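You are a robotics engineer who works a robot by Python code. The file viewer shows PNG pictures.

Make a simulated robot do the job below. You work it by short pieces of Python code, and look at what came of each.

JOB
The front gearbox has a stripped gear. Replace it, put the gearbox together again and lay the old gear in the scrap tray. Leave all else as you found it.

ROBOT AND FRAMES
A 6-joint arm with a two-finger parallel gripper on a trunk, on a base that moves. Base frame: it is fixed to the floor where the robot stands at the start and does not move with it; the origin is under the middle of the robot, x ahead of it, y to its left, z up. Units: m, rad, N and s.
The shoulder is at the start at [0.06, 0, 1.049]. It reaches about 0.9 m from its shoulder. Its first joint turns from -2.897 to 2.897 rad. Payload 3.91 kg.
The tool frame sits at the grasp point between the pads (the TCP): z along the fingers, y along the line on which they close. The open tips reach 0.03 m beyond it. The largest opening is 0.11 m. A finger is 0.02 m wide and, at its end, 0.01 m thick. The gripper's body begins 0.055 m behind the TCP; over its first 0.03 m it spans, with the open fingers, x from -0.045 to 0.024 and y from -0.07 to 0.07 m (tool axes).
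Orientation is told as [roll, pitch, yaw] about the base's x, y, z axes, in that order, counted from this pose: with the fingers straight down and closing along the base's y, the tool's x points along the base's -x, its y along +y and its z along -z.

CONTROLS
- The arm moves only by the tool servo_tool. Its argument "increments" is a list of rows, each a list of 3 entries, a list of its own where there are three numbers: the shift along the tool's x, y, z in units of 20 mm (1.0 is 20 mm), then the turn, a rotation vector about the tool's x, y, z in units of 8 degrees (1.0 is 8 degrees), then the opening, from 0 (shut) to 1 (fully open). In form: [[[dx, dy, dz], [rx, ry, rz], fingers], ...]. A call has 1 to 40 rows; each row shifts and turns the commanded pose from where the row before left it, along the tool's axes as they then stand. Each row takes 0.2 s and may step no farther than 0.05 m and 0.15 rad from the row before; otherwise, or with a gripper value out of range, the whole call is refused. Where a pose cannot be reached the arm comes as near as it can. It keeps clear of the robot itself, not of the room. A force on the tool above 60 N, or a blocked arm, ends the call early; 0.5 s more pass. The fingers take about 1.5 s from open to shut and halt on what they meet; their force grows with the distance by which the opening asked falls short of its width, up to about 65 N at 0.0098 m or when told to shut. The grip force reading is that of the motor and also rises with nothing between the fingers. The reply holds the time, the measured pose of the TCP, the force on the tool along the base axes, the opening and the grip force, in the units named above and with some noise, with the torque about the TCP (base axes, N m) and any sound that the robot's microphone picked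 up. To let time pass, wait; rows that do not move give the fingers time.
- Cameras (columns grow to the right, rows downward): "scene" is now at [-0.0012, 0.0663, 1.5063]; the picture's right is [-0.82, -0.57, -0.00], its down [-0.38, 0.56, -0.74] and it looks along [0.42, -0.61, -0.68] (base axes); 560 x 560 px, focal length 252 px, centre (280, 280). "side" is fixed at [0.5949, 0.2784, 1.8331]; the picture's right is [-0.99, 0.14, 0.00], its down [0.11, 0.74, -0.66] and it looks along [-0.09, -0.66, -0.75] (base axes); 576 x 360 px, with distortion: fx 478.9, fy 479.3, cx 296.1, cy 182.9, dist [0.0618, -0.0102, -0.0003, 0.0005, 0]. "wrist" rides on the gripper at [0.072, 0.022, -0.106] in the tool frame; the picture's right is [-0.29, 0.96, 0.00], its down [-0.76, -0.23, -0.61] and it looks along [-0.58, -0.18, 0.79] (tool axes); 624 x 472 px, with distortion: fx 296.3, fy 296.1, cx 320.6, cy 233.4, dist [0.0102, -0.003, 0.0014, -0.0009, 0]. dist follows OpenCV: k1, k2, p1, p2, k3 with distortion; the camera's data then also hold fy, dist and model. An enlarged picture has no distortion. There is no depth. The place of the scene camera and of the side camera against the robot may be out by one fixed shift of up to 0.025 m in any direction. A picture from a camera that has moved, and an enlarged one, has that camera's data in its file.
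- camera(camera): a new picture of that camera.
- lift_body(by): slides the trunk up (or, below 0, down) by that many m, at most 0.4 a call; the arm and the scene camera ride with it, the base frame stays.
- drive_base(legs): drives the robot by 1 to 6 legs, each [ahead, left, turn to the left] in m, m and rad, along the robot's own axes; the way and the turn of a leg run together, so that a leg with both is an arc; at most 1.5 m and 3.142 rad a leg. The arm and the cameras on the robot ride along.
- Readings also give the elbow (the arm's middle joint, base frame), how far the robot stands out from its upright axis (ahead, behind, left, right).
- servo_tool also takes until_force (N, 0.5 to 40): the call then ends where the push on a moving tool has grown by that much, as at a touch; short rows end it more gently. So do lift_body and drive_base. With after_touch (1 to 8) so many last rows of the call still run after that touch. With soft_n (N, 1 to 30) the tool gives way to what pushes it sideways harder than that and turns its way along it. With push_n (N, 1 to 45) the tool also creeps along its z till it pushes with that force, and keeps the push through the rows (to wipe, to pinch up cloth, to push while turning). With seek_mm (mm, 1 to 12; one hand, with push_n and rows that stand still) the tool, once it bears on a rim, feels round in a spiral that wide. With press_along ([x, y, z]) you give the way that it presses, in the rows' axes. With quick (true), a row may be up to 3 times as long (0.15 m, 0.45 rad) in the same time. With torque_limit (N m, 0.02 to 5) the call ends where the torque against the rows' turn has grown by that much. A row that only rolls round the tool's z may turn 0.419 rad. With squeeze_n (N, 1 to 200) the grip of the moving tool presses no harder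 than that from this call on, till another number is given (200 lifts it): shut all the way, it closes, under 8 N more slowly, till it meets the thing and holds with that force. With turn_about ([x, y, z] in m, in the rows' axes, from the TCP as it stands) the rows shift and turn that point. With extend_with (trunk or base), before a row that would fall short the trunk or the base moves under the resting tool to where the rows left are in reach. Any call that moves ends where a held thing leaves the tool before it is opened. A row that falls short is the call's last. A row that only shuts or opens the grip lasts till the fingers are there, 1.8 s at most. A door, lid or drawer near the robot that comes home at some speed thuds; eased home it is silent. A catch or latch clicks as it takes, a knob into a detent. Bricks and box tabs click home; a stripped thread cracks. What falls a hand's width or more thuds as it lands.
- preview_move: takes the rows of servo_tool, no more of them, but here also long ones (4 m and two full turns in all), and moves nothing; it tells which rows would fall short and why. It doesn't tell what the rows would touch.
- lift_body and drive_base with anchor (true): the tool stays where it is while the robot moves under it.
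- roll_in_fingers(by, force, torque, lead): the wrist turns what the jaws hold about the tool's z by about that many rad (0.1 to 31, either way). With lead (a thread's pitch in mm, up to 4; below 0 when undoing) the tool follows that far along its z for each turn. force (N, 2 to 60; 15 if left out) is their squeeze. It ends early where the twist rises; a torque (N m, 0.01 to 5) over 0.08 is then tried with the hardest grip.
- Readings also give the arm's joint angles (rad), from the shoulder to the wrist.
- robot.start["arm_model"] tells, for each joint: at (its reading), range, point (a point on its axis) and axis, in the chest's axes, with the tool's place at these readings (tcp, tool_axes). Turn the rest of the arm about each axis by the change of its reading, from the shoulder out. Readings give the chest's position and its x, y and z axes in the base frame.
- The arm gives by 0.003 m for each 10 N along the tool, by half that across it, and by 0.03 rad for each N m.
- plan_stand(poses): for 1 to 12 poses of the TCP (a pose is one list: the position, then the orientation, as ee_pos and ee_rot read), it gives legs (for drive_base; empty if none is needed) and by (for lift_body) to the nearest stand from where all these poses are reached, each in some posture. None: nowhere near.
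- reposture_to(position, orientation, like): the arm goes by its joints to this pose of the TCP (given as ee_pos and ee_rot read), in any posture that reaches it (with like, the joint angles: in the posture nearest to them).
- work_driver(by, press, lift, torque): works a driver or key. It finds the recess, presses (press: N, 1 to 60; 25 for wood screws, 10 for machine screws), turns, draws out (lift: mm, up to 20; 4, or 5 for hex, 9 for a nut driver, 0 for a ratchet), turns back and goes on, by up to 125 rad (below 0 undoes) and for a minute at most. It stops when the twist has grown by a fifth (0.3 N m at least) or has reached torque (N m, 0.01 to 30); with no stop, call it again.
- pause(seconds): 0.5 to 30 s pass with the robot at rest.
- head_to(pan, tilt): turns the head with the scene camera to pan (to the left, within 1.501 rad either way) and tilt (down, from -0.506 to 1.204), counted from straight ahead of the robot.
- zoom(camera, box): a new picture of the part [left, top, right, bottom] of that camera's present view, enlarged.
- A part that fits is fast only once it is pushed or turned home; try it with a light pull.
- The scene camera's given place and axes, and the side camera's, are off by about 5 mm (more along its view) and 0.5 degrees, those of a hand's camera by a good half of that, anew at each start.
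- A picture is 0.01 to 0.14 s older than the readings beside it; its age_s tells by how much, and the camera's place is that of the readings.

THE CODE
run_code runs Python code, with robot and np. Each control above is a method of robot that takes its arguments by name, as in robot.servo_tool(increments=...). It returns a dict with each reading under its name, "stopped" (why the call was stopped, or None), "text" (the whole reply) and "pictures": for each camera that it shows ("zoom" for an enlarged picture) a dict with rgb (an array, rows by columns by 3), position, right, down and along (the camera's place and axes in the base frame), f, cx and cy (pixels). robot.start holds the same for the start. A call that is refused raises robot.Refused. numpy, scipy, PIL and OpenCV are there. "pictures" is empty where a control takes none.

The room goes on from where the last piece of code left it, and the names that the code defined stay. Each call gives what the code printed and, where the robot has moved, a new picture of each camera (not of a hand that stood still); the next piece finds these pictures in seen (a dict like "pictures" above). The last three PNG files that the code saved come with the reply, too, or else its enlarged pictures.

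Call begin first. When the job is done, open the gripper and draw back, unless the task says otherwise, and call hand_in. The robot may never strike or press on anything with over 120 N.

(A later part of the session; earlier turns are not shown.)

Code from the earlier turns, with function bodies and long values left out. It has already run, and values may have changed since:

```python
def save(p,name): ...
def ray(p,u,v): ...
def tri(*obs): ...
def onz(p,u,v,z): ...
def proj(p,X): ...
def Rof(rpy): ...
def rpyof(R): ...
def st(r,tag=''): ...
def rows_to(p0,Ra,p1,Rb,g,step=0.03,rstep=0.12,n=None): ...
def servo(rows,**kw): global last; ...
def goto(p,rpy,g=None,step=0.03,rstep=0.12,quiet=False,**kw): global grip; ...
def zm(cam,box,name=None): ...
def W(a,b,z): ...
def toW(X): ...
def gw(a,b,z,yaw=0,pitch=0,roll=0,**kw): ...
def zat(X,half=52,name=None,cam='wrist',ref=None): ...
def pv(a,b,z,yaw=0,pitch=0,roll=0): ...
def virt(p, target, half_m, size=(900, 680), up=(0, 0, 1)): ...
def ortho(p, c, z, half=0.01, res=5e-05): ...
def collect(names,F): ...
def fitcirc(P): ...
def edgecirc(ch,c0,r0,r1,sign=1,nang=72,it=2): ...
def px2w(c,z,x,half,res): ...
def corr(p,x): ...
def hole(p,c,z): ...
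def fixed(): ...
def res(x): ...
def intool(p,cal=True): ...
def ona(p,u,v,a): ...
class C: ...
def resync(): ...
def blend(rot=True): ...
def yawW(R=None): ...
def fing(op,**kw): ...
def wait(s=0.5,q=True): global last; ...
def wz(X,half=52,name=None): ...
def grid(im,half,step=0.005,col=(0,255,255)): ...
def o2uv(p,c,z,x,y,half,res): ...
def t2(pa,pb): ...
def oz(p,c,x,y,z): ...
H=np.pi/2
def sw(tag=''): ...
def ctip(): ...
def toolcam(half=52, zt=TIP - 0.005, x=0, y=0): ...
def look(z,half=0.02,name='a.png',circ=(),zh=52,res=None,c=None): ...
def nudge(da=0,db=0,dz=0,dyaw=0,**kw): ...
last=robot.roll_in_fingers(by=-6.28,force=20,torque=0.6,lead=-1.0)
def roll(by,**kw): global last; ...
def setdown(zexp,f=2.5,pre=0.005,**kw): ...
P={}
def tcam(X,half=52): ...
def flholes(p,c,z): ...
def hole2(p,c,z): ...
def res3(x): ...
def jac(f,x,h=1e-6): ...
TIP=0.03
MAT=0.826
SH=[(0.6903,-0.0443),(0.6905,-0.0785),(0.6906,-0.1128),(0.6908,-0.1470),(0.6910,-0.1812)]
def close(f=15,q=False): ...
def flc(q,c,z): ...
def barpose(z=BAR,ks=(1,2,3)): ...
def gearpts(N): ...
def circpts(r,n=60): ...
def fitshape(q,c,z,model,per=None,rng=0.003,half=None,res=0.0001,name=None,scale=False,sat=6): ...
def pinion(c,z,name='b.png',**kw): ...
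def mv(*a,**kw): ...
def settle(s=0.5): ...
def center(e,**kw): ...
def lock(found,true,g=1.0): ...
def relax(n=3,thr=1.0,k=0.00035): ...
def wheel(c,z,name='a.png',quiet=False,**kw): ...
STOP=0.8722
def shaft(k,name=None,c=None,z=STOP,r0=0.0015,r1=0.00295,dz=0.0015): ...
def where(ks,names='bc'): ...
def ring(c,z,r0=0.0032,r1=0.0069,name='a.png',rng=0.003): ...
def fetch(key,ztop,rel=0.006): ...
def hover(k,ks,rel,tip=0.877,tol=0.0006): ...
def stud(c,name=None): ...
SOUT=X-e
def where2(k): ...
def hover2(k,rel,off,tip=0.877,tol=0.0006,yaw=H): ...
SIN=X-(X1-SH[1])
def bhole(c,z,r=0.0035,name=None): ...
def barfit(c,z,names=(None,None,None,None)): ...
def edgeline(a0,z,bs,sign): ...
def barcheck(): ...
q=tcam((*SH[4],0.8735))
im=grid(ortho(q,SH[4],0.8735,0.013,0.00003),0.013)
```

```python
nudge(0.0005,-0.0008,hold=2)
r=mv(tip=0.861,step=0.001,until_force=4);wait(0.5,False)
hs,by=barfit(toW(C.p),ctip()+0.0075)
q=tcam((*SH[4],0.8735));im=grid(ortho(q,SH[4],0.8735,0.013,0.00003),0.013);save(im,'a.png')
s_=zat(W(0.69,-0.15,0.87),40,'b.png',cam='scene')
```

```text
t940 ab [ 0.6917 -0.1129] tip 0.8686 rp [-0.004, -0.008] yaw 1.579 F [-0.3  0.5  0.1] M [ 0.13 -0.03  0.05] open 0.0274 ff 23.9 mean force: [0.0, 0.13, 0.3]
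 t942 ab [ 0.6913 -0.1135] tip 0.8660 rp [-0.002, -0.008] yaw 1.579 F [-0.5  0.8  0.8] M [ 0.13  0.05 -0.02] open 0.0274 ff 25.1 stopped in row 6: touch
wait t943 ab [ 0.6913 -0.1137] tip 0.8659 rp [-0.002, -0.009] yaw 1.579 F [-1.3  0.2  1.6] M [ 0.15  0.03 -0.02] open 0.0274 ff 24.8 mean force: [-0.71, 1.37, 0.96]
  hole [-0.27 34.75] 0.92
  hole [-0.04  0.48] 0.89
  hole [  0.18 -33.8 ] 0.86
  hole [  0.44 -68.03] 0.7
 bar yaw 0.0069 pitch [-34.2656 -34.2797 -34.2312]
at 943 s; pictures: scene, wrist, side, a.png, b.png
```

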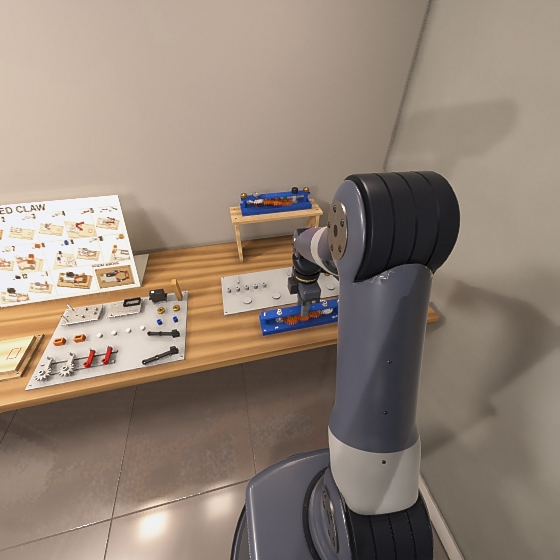

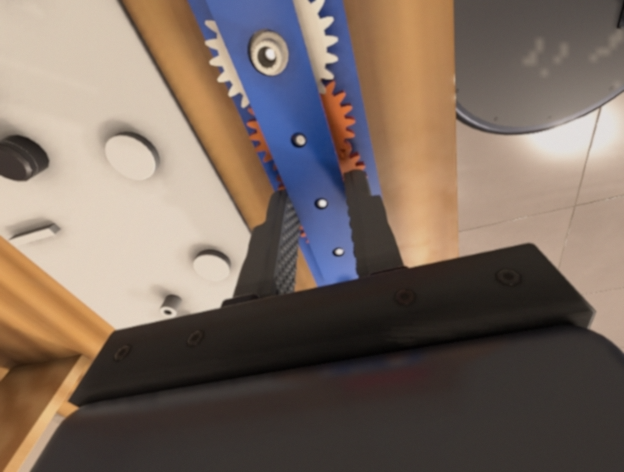

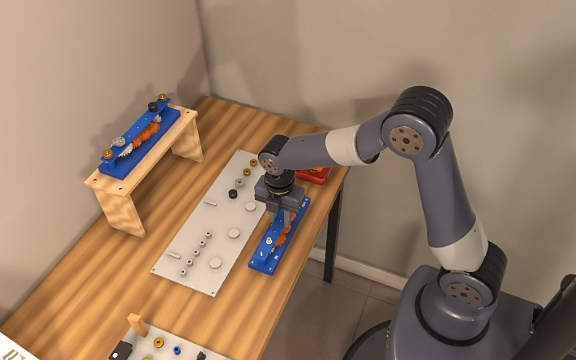

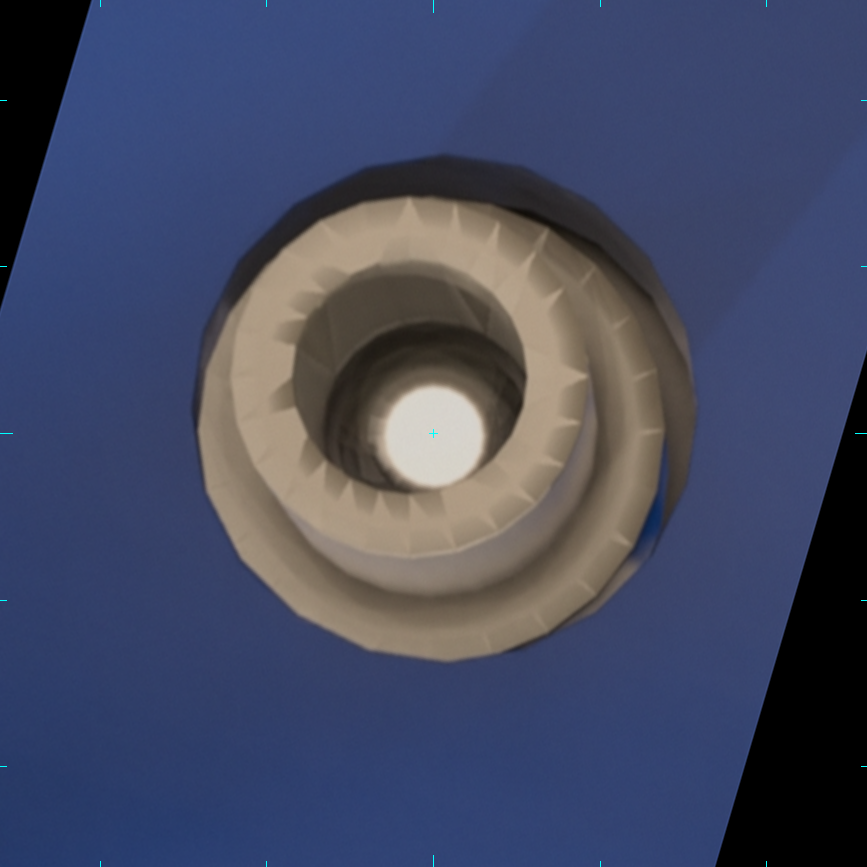

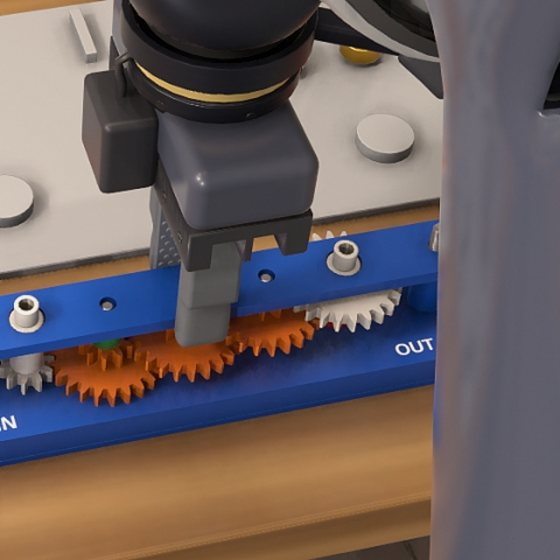

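```python
fing(0.04)
mv(tip=0.895,step=0.006);wait()
s_=zat(W(0.69,-0.08,0.87),47,'b.png',cam='scene')
mv(tip=0.905);settle()
NUTH=0.010
def nutfit(c,z,name='a.png'):
    q=tcam((c[0],c[1],z));Ps=[];Ns=[]
    for k in range(12):
        t=2*np.pi*(k+0.5)/12;n=np.array([np.cos(t),np.sin(t)]);tt=np.array([-n[1],n[0]])
        for s in np.linspace(-0.0022,0.0022,6): Ps.append(n*0.0104+tt*s);Ns.append(n)
    a_=circpts(0.0033,36)
    o=fitshape(q,c,z,(np.r_[Ps,a_[0]],np.r_[Ns,a_[1]]),np.pi/6,rng=0.0032,half=0.017,res=0.00005,name=name,sat=4)
    print(' nut at',o[0],'rel tool mm',((o[0]-toW(C.p)[:2])*1000).round(2),'vertex deg %.1f'%o[1],'score',o[2]);return o[0],o[1]
def getnut(key):
    mv(*P[key],0.905,H,op=0.032);settle();mv(tip=0.845);settle()
    X,ph=nutfit(P[key],MAT+0.0105,'c.png')
    dy=np.radians((ph%30)-15)
    center(X,dz=0.8285-ctip(),dyaw=H+dy-yawW(),step=0.002,until_force=3);wait()
    return nutfit(toW(C.p),MAT+0.0105)
X,ph=getnut('nutOUT')
```

```text
fing t944 ab [ 0.6917 -0.1137] tip 0.8658 rp [0.003, 0.001] yaw 1.578 F [-0.6  0.4 -0.1] M [0.   0.   0.01] open 0.04 ff 0.1 mean force: [-0.08, 0.4, 0.07]
 t945 ab [ 0.6905 -0.1146] tip 0.8946 rp [0.002, 0.001] yaw 1.578 F [-0.8 -0.7 -0.2] M [-0.01  0.01  0.01] open 0.04 ff 0.1
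 t946 ab [ 0.6906 -0.1137] tip 0.9056 rp [0.003, 0.001] yaw 1.578 F [ 1.1 -1.  -0.3] M [-0.01 -0.02  0.01] open 0.04 ff 0.1
 t949 ab [ 0.8599 -0.2596] tip 0.9054 rp [0.002, 0.011] yaw 1.568 F [-0.   0.2 -0.2] M [-0.02 -0.01 -0.01] open 0.0326 ff 0.0
 t950 ab [ 0.8627 -0.2599] tip 0.8468 rp [-0.001, -0.001] yaw 1.568 F [-0.2 -0.3  0.2] M [-0.   -0.01 -0.01] open 0.0326 ff 0.0
 nut at [ 0.8622 -0.2565] rel tool mm [0.56 2.76] vertex deg 22.4 score 0.66
 t954 ab [ 0.8616 -0.2571] tip 0.8291 rp [-0.001, 0.002] yaw 1.700 F [-0.4 -0.  -0.4] M [-0.02 -0.   -0.01] open 0.0326 ff 0.1
 nut at [ 0.8628 -0.2566] rel tool mm [ 0.66 -0.09] vertex deg 22.6 score 0.69
at 954 s; pictures: scene, wrist, side, b.png, c.png, a.png
```

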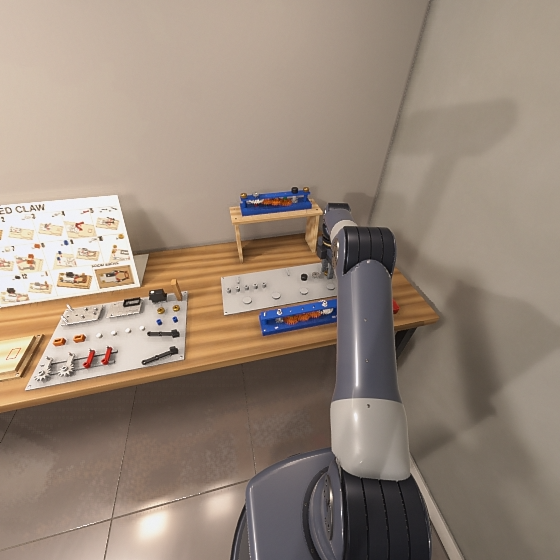

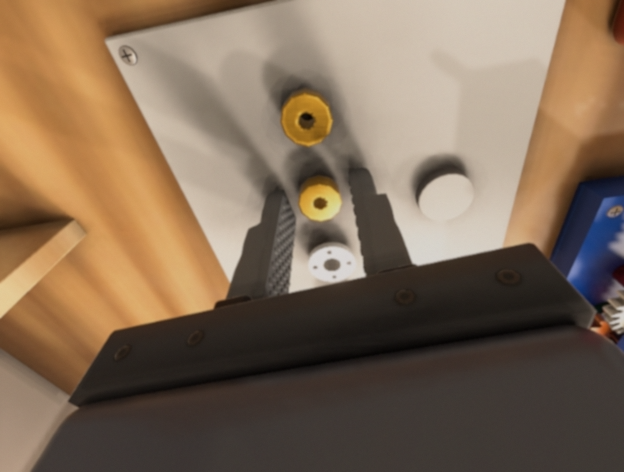

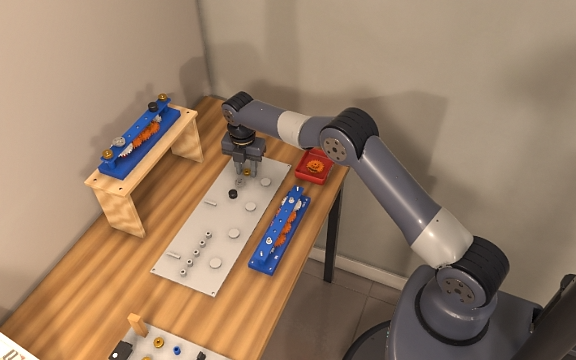

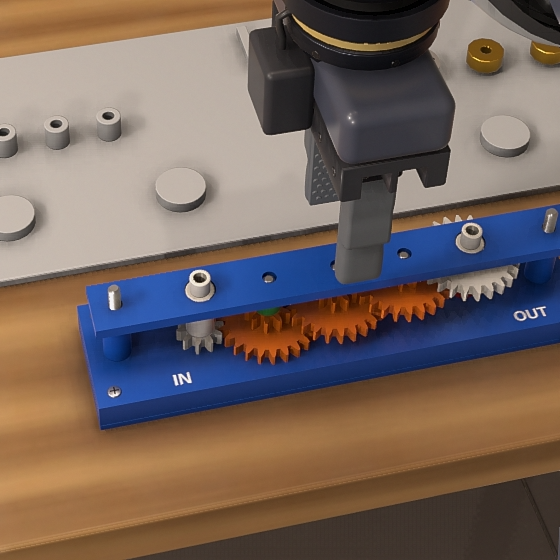

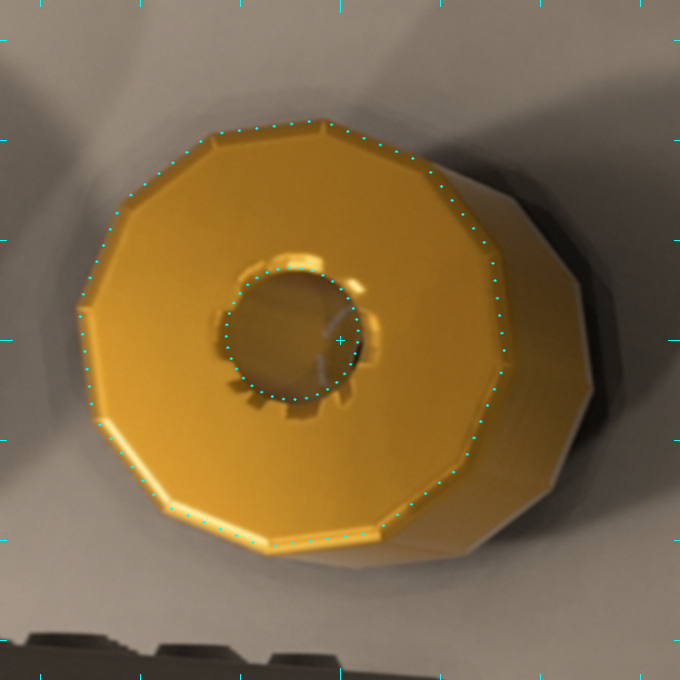

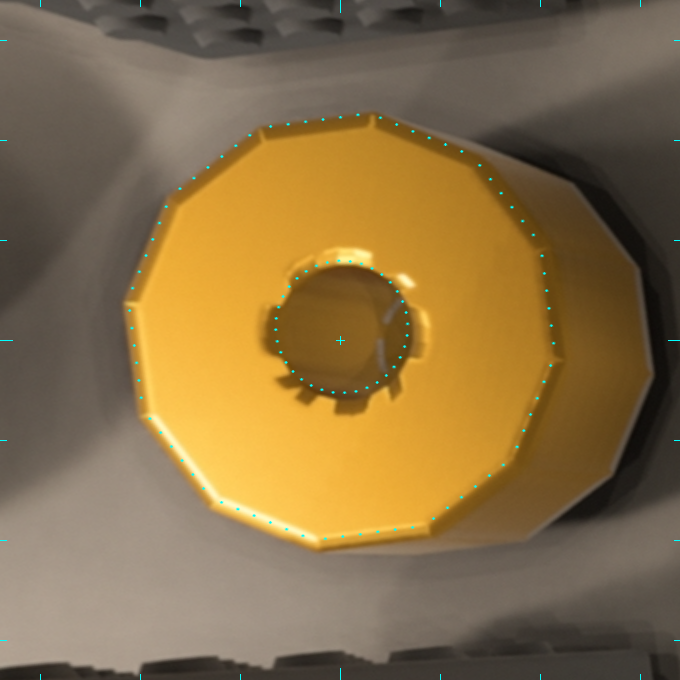

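```python
nudge(0.0003,0)
close(20);assert 0.019<last['opening']<0.022
nb=last['ee_pos'][2]-TIP-MAT-0.0005;print('nut below tips',nb)
r=mv(tip=0.85,step=0.004,until_force=5);assert not r['stopped']
mv(tip=0.905);settle()
mv(SOUT[0],SOUT[1]+0.022,0.905,H);settle();mv(tip=0.894);wait()
def screw(c,name=None):
    q=tcam((c[0],c[1],0.8392));o=fitshape(q,c,0.8392,circpts(0.0035),None,rng=0.0044,half=0.009,res=0.00005,name=name,sat=15);return o[0],o[2]
Xs,s=stud(SOUT,'a.png');print('stud',Xs,s)
q=tcam((0.691,-0.23,0.84),80);save(grid(ortho(q,(0.691,-0.23),0.8392,0.04,0.0001),0.04),'b.png')
nutfit(toW(C.p),ctip()+0.0078,'c.png')
```

```text
t955 ab [ 0.8633 -0.257 ] tip 0.8281 rp [0.001, 0.002] yaw 1.700 F [ 0.2 -0.1 -1.1] M [-0.05  0.01 -0.01] open 0.0326 ff 0.1
wait t957 ab [ 0.8635 -0.2571] tip 0.8282 rp [-0.003, 0.004] yaw 1.700 F [-0.5 -0.3 -0.3] M [-0.02  0.03  0.01] open 0.0198 ff 18.1 mean force: [0.03, 0.28, 0.02]
nut below tips 0.0016999999999999797
 t959 ab [ 0.8625 -0.2576] tip 0.8509 rp [-0.003, 0.004] yaw 1.700 F [ 0.7  0.3 -0.7] M [-0.02 -0.02 -0.02] open 0.0198 ff 18.6
 t960 ab [ 0.8616 -0.2578] tip 0.9055 rp [-0.003, 0.004] yaw 1.700 F [ 0.1 -0.  -0.1] M [ 0.03  0.01 -0.02] open 0.0198 ff 18.5
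 t962 ab [ 0.6904 -0.2021] tip 0.9056 rp [-0.001, 0.004] yaw 1.572 F [ 1.1  0.7 -0.2] M [0.   0.01 0.01] open 0.0198 ff 18.1
 t963 ab [ 0.6926 -0.2012] tip 0.8949 rp [0.001, 0.004] yaw 1.572 F [-0.1 -0.3 -0.2] M [ 0.04 -0.02 -0.02] open 0.0198 ff 18.7
stud [ 0.6895 -0.223 ] 0.8
 nut at [ 0.6911 -0.201 ] rel tool mm [ 0.12 -0.2 ] vertex deg 13.3 score 0.66
at 963 s; pictures: scene, wrist, side, a.png, b.png, c.png
```

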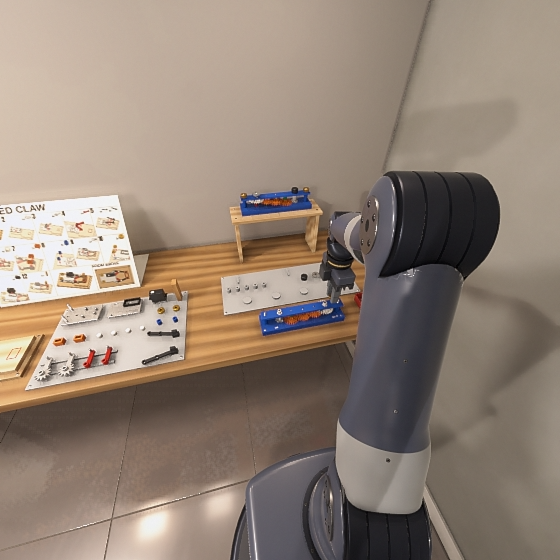

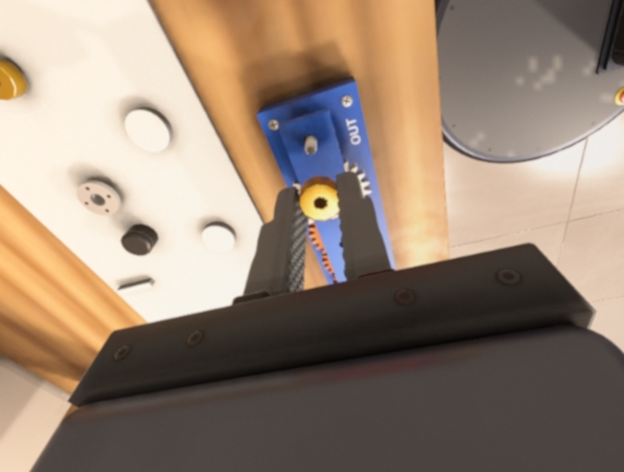

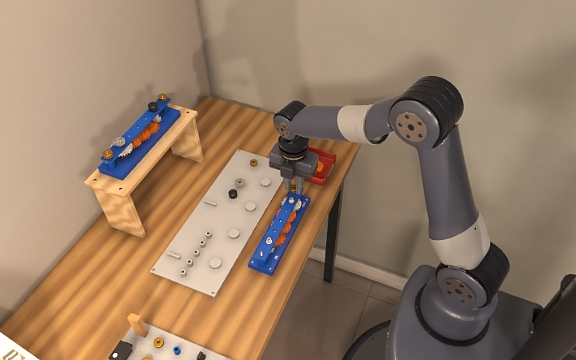

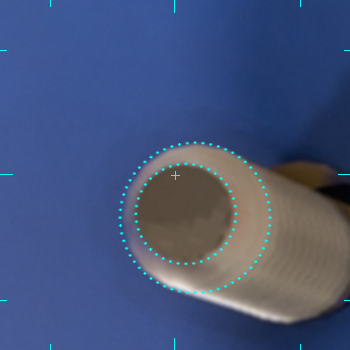

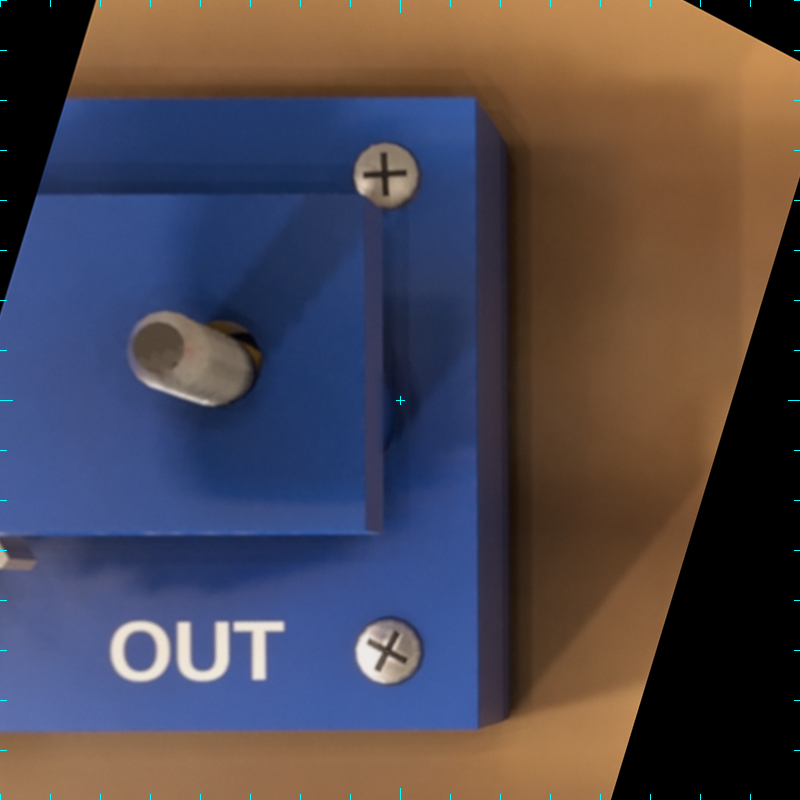

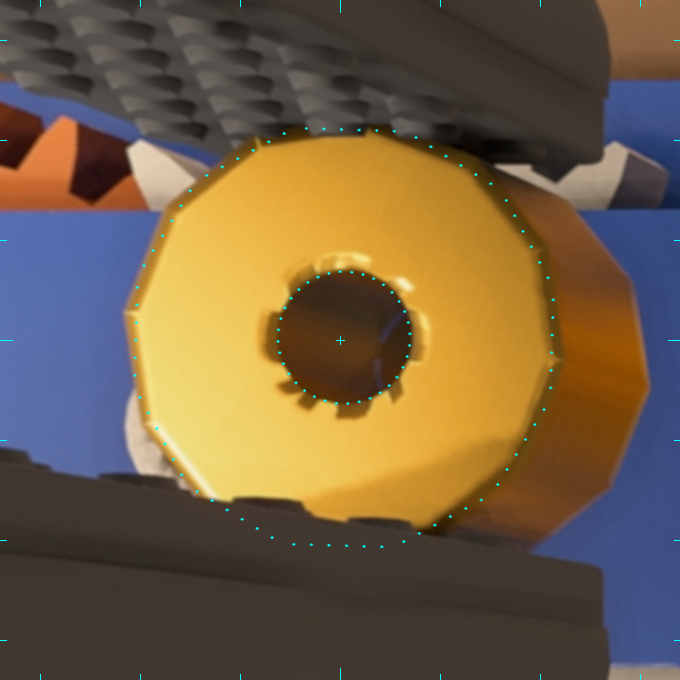

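```python
SC=[(0.7145,-0.2286),(0.667,-0.2289)]
def screws(SC):
    o=[screw(c,n) for c,n in zip(SC,('b.png','c.png'))];print('  screws',o);return np.mean([x[0] for x in o],0)
dS=Xs-screws(SC);print(dS)
def nuthover(S_,SC,dS,top=0.0078,tip=0.8905):
    mv(*S_,ctip());mv(tip=tip,step=0.003,until_force=3);wait()
    for i in range(5):
        X=ring(toW(C.p),ctip()+top,r0=0.0033,r1=0.0107);d=X-(screws(SC)+dS);print('nut - stud mm',(d*1000).round(2))
        if np.linalg.norm(d)<0.0005: break
        nudge(-0.7*d[0],-0.7*d[1]);wait()
    return d
d=nuthover(SOUT,SC,dS)
if np.linalg.norm(d)<0.001:
    r=mv(tip=0.874,step=0.001,until_force=3);wait(0.5,False)
    X=ring(toW(C.p),ctip()+0.0078,r0=0.0033,r1=0.0107);d=X-(screws(SC)+dS);print('nut - stud mm',(d*1000).round(2))
```

```text
screws [(array([ 0.7132, -0.2288]), 0.3), (array([ 0.666 , -0.2291]), 0.39)]
[-0.      0.0059]
 t964 ab [ 0.6942 -0.223 ] tip 0.8943 rp [0.002, 0.002] yaw 1.573 F [ 0.3 -0.2 -0.2] M [-0.05 -0.02 -0.01] open 0.0198 ff 18.3
 t965 ab [ 0.6911 -0.2236] tip 0.8895 rp [0.002, 0.005] yaw 1.570 F [0.  0.7 0.5] M [-0.03 -0.02  0.02] open 0.0198 ff 18.4
 ring at [ 0.6912 -0.2228] rel tool mm [ 0.14 -0.24] score 0.71
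  screws [(array([ 0.7143, -0.2283]), 0.34), (array([ 0.6665, -0.2285]), 0.46)]
nut - stud mm [ 0.9  -0.36]
 t966 ab [ 0.6922 -0.2233] tip 0.8902 rp [0.002, 0.005] yaw 1.570 F [ 0.3 -0.1 -0.8] M [0.01 0.02 0.01] open 0.0198 ff 18.6
 ring at [ 0.6906 -0.2226] rel tool mm [ 0.15 -0.24] score 0.71
  screws [(array([ 0.7144, -0.2285]), 0.34), (array([ 0.6665, -0.2288]), 0.46)]
nut - stud mm [0.19 0.14]
 t970 ab [ 0.692  -0.2229] tip 0.8792 rp [0.0, 0.005] yaw 1.573 F [ 1.2 -0.9 -2.1] M [-0.01 -0.02 -0.03] open 0.0198 ff 18.2 stopped in row 13: touch
wait t970 ab [ 0.692  -0.2229] tip 0.8792 rp [0.0, 0.005] yaw 1.573 F [ 1.  -1.4 -1.2] M [-0.03 -0.02  0.02] open 0.0198 ff 18.3 mean force: [0.43, -1.38, -1.16]
 ring at [ 0.6921 -0.2233] rel tool mm [ 0.11 -0.4 ] score 0.73
  screws [(array([ 0.7156, -0.2304]), 0.35), (array([ 0.6681, -0.2307]), 0.47)]
nut - stud mm [0.28 1.31]
at 970 s; pictures: scene, wrist, side, a.png, b.png, c.png
```

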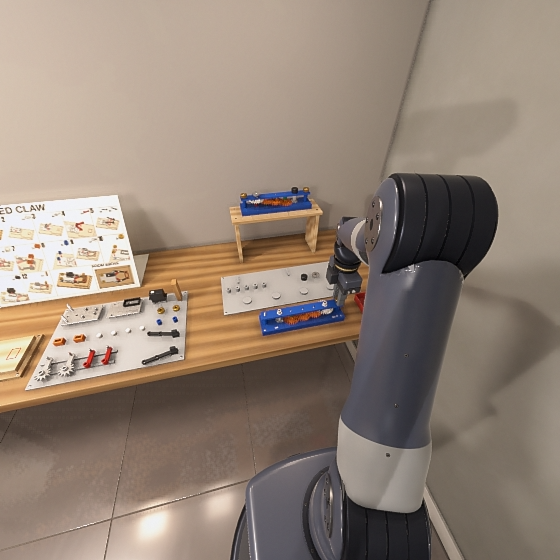

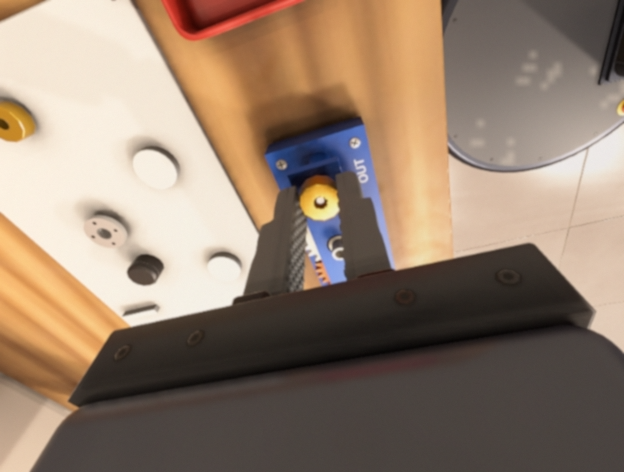

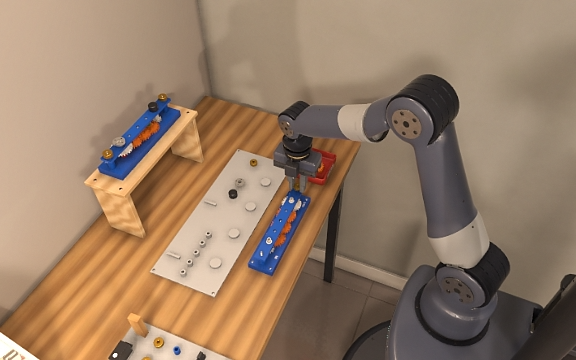

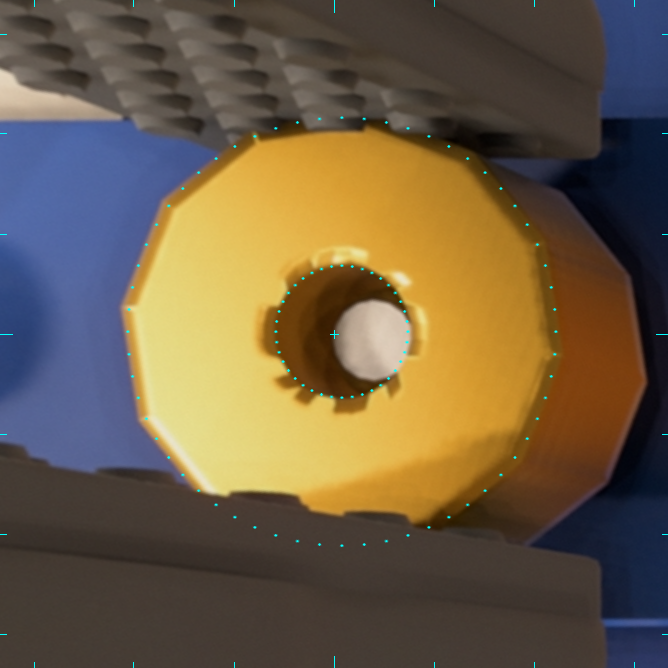

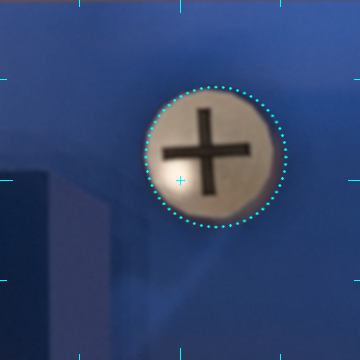

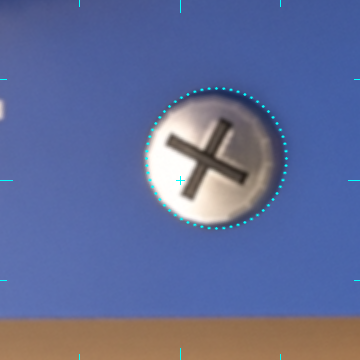

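```python
relax(thr=0.8)
roll(12.57,force=15,lead=1.0);print(last['text'])
q=look(ctip()+0.0078,circ=[0.0107,0.003],name='a.png')
```

```text
relax F [-1.3 -0.4  1.4]
roll t1009 ab [ 0.6915 -0.2235] tip 0.8764 rp [0.0, 0.0] yaw -1.590 F [-0.1 -1.4  0.7] M [-0.02 -0.    0.01] open 0.032 ff 0.1 mean force: [-0.17, -0.23, 0.48] fingers rolled: 12.566 strokes: 5
time: 1009.4
ee_pos: [0.4782, -0.5472, 0.9064]
ee_rot: [0.0, 0.0, -2.13]
wrist_force: [-0.8, -1.1, 0.7]
mean force: [-0.17, -0.23, 0.48]
moment: [-0.02, 0.01, 0.01]
opening: 0.032
finger_force: 0.1
joint angles: [0.316, 0.621, 0.0, 1.442, 0.0, 1.079, 1.262]
elbow: [0.2924, -0.3286, 1.298]
trunk travel left (down, up): [-0.424, 0.166]
robot x, y, heading: [0.1172, -0.1596, -0.552]
stands out: [0.563, 0.296, 0.296, 0.296]
chest position: [0.1229, -0.1575, 0.9828]
chest axes: [[0.8515, -0.5244, -0.0008], [0.5244, 0.8515, -0.0001], [0.0007, -0.0003, 1.0]]
head pan, tilt: [-0.202, 0.75]
fingers rolled: 12.566
strokes: 5
at 1009 s; pictures: scene, wrist, side, a.png
```

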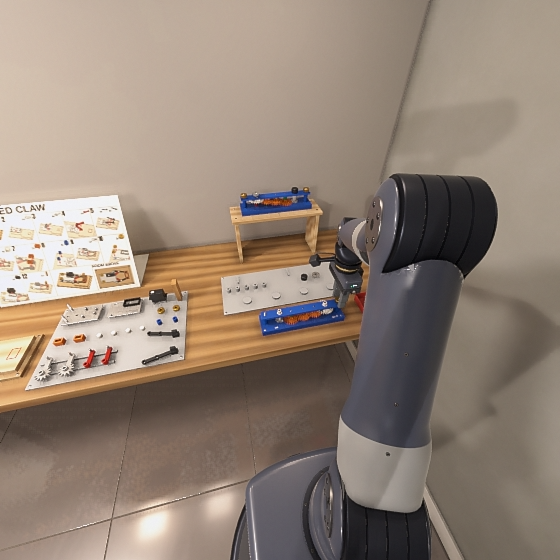

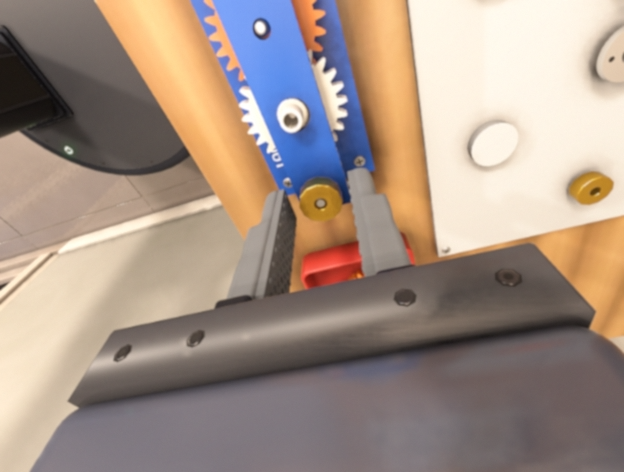

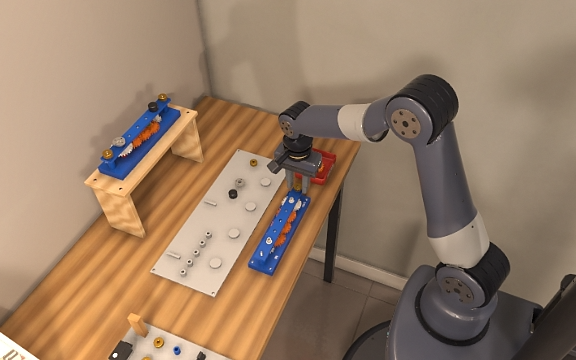

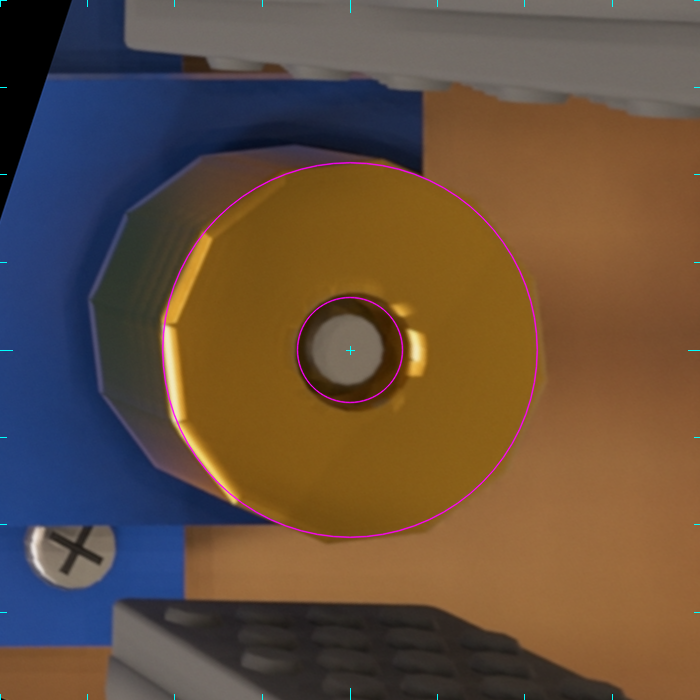

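```python
nudge(0,0,0.0006)
roll(16,force=15,lead=1.0,torque=0.25);print(last['text'])
q=look(0.8845,circ=[0.0107,0.003],name='a.png')
```

```text
t1010 ab [ 0.6911 -0.2232] tip 0.8781 rp [0.0, 0.0] yaw -1.590 F [0.2 0.  0.7] M [-0.04  0.01 -0.01] open 0.032 ff 0.1
roll t1074 ab [ 0.6914 -0.2234] tip 0.8783 rp [0.009, -0.008] yaw -1.490 F [-0.3 -0.1  0.9] M [-0.04 -0.   -0.01] open 0.0315 ff 0.0 mean force: [-0.32, 0.09, 0.53] fingers rolled: 12.339 strokes: 7 stopped: the twist at the wrist rose to the torque asked for
time: 1074.2
ee_pos: [0.4782, -0.5471, 0.9083]
ee_rot: [0.009, -0.008, -2.03]
wrist_force: [-0.3, 0.1, 0.9]
mean force: [-0.32, 0.09, 0.53]
moment: [-0.04, 0.02, -0.01]
opening: 0.0315
finger_force: 0.0
joint angles: [0.314, 0.614, 0.0, 1.45, -0.003, 1.065, 1.164]
elbow: [0.2939, -0.3326, 1.2967]
trunk travel left (down, up): [-0.424, 0.166]
robot x, y, heading: [0.1172, -0.1596, -0.552]
stands out: [0.564, 0.296, 0.296, 0.296]
chest position: [0.1229, -0.1575, 0.9828]
chest axes: [[0.8515, -0.5244, -0.0008], [0.5244, 0.8515, -0.0001], [0.0007, -0.0003, 1.0]]
head pan, tilt: [-0.202, 0.75]
fingers rolled: 12.339
strokes: 7
stopped: the twist at the wrist rose to the torque asked for
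at 1074 s; pictures: scene, wrist, side, a.png
```

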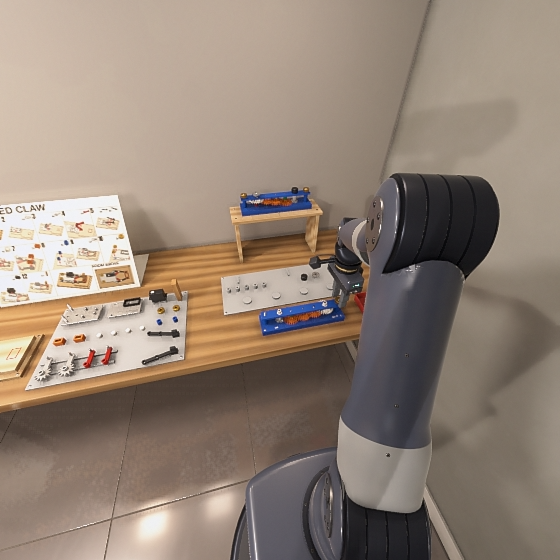

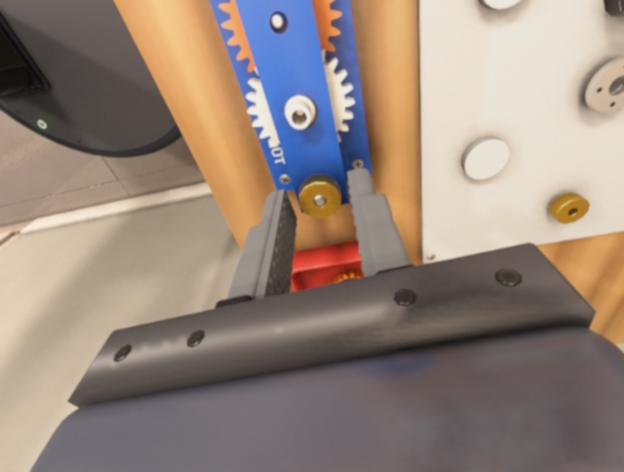

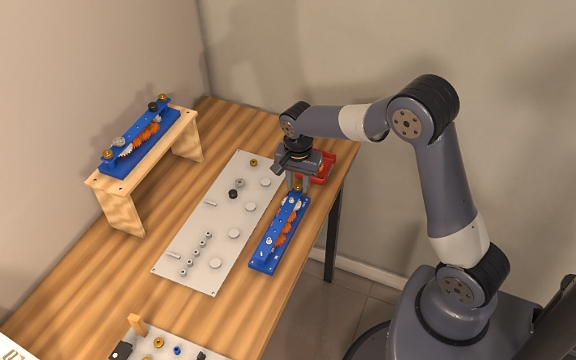

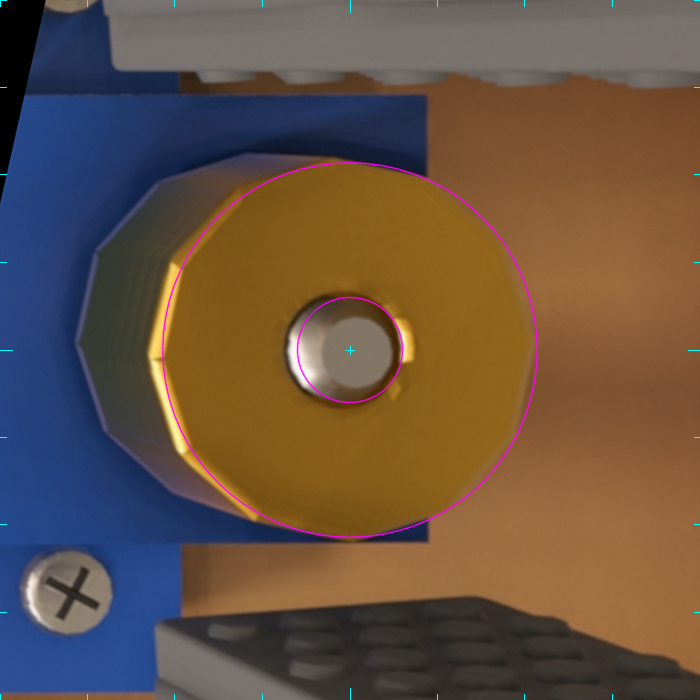

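```python
mv(tip=0.91,step=0.008);mv(0.75,-0.25,0.915,0.0);settle()
X,ph=getnut('nutIN')
center(X)
close(20);assert 0.019<last['opening']<0.022
r=mv(tip=0.85,step=0.004,until_force=5);assert not r['stopped']
mv(tip=0.905);settle()
mv(SIN[0],SIN[1]+0.022,0.905,H);settle();mv(tip=0.894);wait()
Xs,s=stud(SIN,'a.png');print('stud',Xs,s)
q=tcam((0.69,0.0,0.84),80);save(grid(ortho(q,(0.69,0.0),0.8392,0.04,0.0001),0.04),'b.png')
X=ring(toW(C.p),ctip()+0.0078,r0=0.0033,r1=0.0107,name='c.png')
```

```text
t1076 ab [ 0.692  -0.2226] tip 0.9077 rp [0.002, -0.004] yaw -1.488 F [-0.4  0.7  0. ] M [0.05 0.02 0.01] open 0.0315 ff 0.0
 t1079 ab [ 0.7514 -0.2505] tip 0.9137 rp [-0.002, 0.008] yaw 0.005 F [-0.   0.4  0.3] M [-0.02 -0.05 -0.02] open 0.0315 ff 0.1
 t1083 ab [ 0.8617 -0.2973] tip 0.9035 rp [0.005, -0.001] yaw 1.566 F [-0.6  0.1  0.7] M [ 0.02 -0.03  0.01] open 0.0315 ff 0.1
 t1085 ab [ 0.8584 -0.2982] tip 0.8460 rp [-0.003, 0.0] yaw 1.566 F [ 0.1  0.4 -0.7] M [-0.01  0.    0.  ] open 0.0315 ff 0.1
 nut at [ 0.863  -0.2981] rel tool mm [2.36 0.31] vertex deg 22.6 score 0.6
 t1088 ab [ 0.8631 -0.298 ] tip 0.8276 rp [0.004, 0.0] yaw 1.704 F [-0.1  0.1 -0.9] M [ 0.03 -0.04  0.  ] open 0.0315 ff 0.2
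 nut at [ 0.8608 -0.297 ] rel tool mm [-2.18  1.13] vertex deg 22.2 score 0.64
 t1088 ab [ 0.8599 -0.2972] tip 0.8266 rp [0.002, 0.0] yaw 1.704 F [0.7 0.6 0.1] M [-0.02  0.03  0.01] open 0.0315 ff 0.0
wait t1091 ab [ 0.8598 -0.2973] tip 0.8271 rp [0.001, 0.001] yaw 1.706 F [ 0.7 -0.4  0. ] M [-0.02 -0.   -0.05] open 0.0198 ff 18.1 mean force: [-0.22, 0.13, -0.06]
 t1092 ab [ 0.86   -0.2964] tip 0.8501 rp [0.001, 0.001] yaw 1.706 F [ 0.1 -0.3 -0.3] M [-0.01  0.02 -0.01] open 0.0198 ff 18.2
 t1093 ab [ 0.8625 -0.2958] tip 0.9034 rp [0.001, 0.001] yaw 1.706 F [-0.7  0.2  0.2] M [-0.   -0.01 -0.02] open 0.0198 ff 17.9
 t1097 ab [0.6896 0.0197] tip 0.9048 rp [-0.002, 0.001] yaw 1.571 F [-0.4 -0.  -0.3] M [0.01 0.02 0.01] open 0.0198 ff 18.8
 t1098 ab [0.6903 0.0207] tip 0.8929 rp [-0.002, 0.001] yaw 1.571 F [ 0.2 -1.1 -0.3] M [-0.01  0.03  0.01] open 0.0198 ff 18.4
stud [ 0.6898 -0.0038] 0.84
 ring at [0.6903 0.0197] rel tool mm [0.38 0.14] score 0.69
at 1099 s; pictures: scene, wrist, side, a.png, b.png, c.png
```

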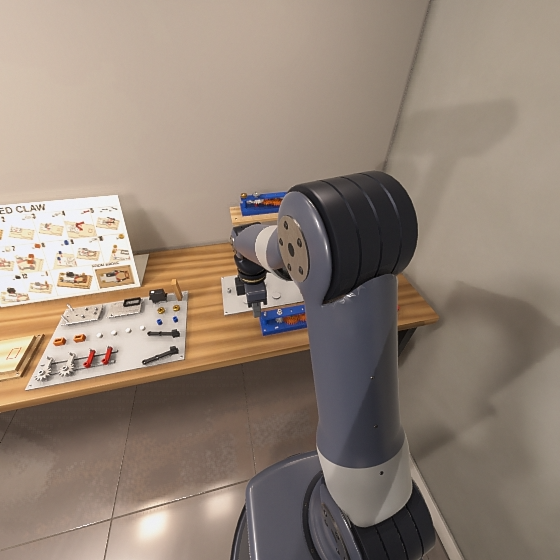

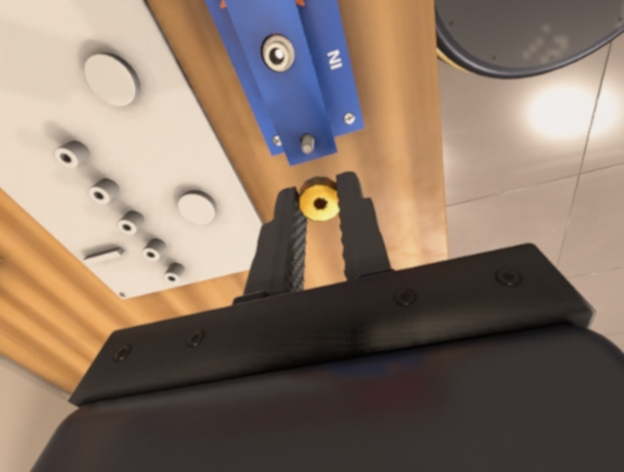

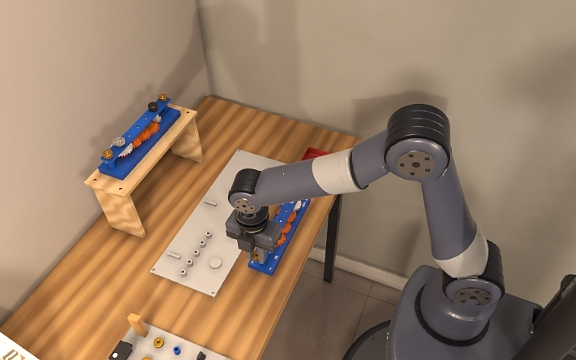

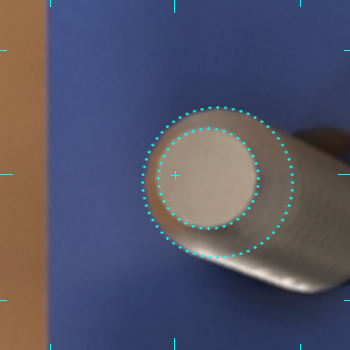

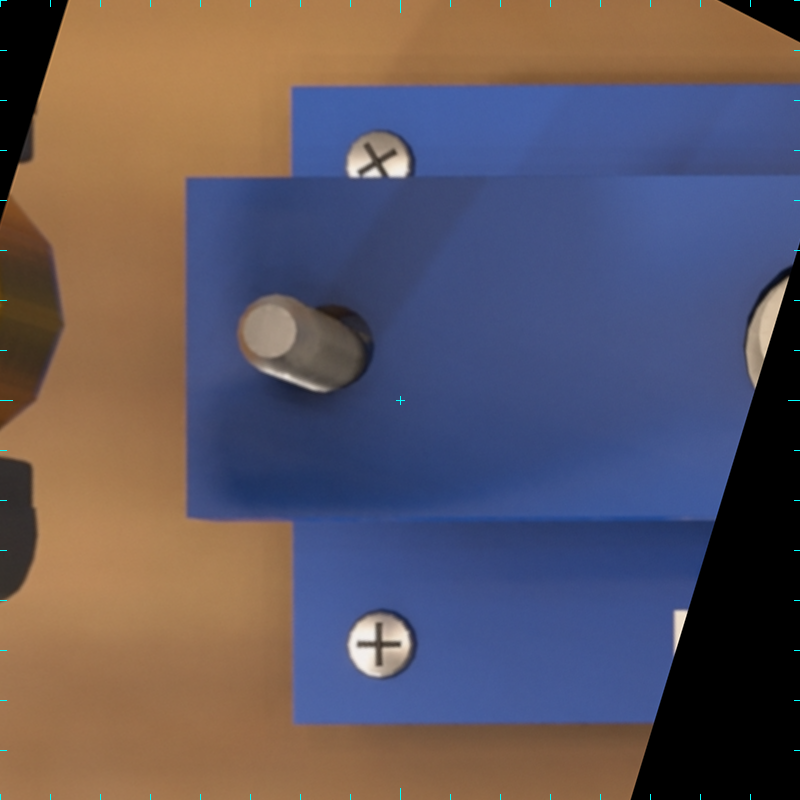

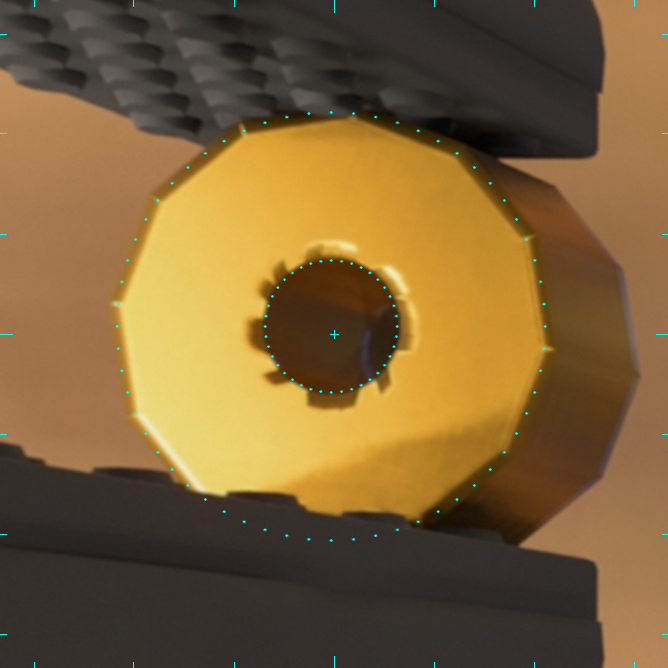

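```python
SIN=np.array([0.6900,-0.0030])
mv(*SIN,ctip());mv(tip=0.8895,step=0.003,until_force=3);wait()
def sh1():
    q=tcam((*SH[1],STOP));o=fitshape(q,SH[1],STOP,circpts(0.0015,40),None,rng=0.0036,half=0.008,res=0.00004,name='b.png',sat=10);print('  shaft1',((o[0]-SH[1])*1000).round(2),o[2]);return o[0]-SH[1]
for i in range(5):
    X=ring(toW(C.p),ctip()+0.0103,r0=0.0033,r1=0.0107);d=X-(SIN+sh1());print('nut - stud mm',(d*1000).round(2))
    if np.linalg.norm(d)<0.0005: break
    nudge(-0.7*d[0],-0.7*d[1]);wait()
if np.linalg.norm(d)<0.001:
    r=mv(tip=0.873,step=0.001,until_force=3);wait(0.5,False)
    X=ring(toW(C.p),ctip()+0.0103,r0=0.0033,r1=0.0107);d=X-(SIN+sh1());print('nut - stud mm',(d*1000).round(2))
```

```text
t1099 ab [ 0.6905 -0.002 ] tip 0.8920 rp [-0.002, -0.002] yaw 1.573 F [-0.8 -0.6  0.1] M [ 0.01 -0.    0.  ] open 0.0198 ff 18.5
 t1100 ab [ 0.6901 -0.0031] tip 0.8881 rp [-0.002, -0.001] yaw 1.572 F [1.4 1.  0.2] M [ 0.05 -0.01 -0.03] open 0.0198 ff 18.2
 ring at [ 0.6899 -0.0044] rel tool mm [-0.06 -1.37] score 0.74
  shaft1 [-0.51  0.45] 0.78
nut - stud mm [ 0.45 -1.82]
 t1101 ab [ 0.6898 -0.0022] tip 0.8880 rp [-0.002, -0.001] yaw 1.572 F [ 0.1 -0.2 -0.2] M [-0.01  0.02  0.03] open 0.0197 ff 18.3
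 ring at [ 0.6896 -0.0031] rel tool mm [-0.07 -1.37] score 0.71
  shaft1 [-1.12  0.32] 0.75
nut - stud mm [ 0.75 -0.41]
 t1102 ab [ 0.6908 -0.0028] tip 0.8872 rp [-0.002, -0.001] yaw 1.572 F [-0.1  0.1 -0.7] M [-0.01  0.01 -0.01] open 0.0197 ff 18.5
 ring at [ 0.6891 -0.0028] rel tool mm [-0.07 -1.37] score 0.72
  shaft1 [-1.61  0.6 ] 0.75
nut - stud mm [ 0.71 -0.4 ]
 t1103 ab [ 0.6893 -0.0019] tip 0.8893 rp [-0.004, -0.001] yaw 1.572 F [ 0.4 -0.  -0.5] M [0.   0.   0.01] open 0.0197 ff 18.2
 ring at [ 0.6886 -0.0025] rel tool mm [-0.05 -1.37] score 0.7
  shaft1 [-0.89 -0.1 ] 0.72
nut - stud mm [-0.49  0.58]
 t1104 ab [ 0.6897 -0.0019] tip 0.8863 rp [-0.002, -0.001] yaw 1.572 F [-0.1  0.   0. ] M [-0.01 -0.01 -0.02] open 0.0197 ff 19.0
 ring at [ 0.6889 -0.0029] rel tool mm [-0.06 -1.37] score 0.73
  shaft1 [-0.99  0.11] 0.75
nut - stud mm [-0.06 -0.04]
 t1107 ab [ 0.6889 -0.0008] tip 0.8787 rp [-0.003, -0.001] yaw 1.573 F [ 1.5  0.7 -0.5] M [-0.02 -0.04  0.01] open 0.0197 ff 18.6 stopped in row 12: touch
wait t1108 ab [ 0.6889 -0.0008] tip 0.8787 rp [-0.003, -0.001] yaw 1.573 F [ 1.9  0.7 -0.9] M [-0.04 -0.03  0.04] open 0.0197 ff 18.9 mean force: [2.15, -0.09, -0.89]
 ring at [ 0.6889 -0.0023] rel tool mm [-0.   -1.51] score 0.76
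  shaft1 [-1.03  0.56] 0.78
nut - stud mm [-0.02  0.13]
at 1108 s; pictures: scene, wrist, side, a.png, b.png
```

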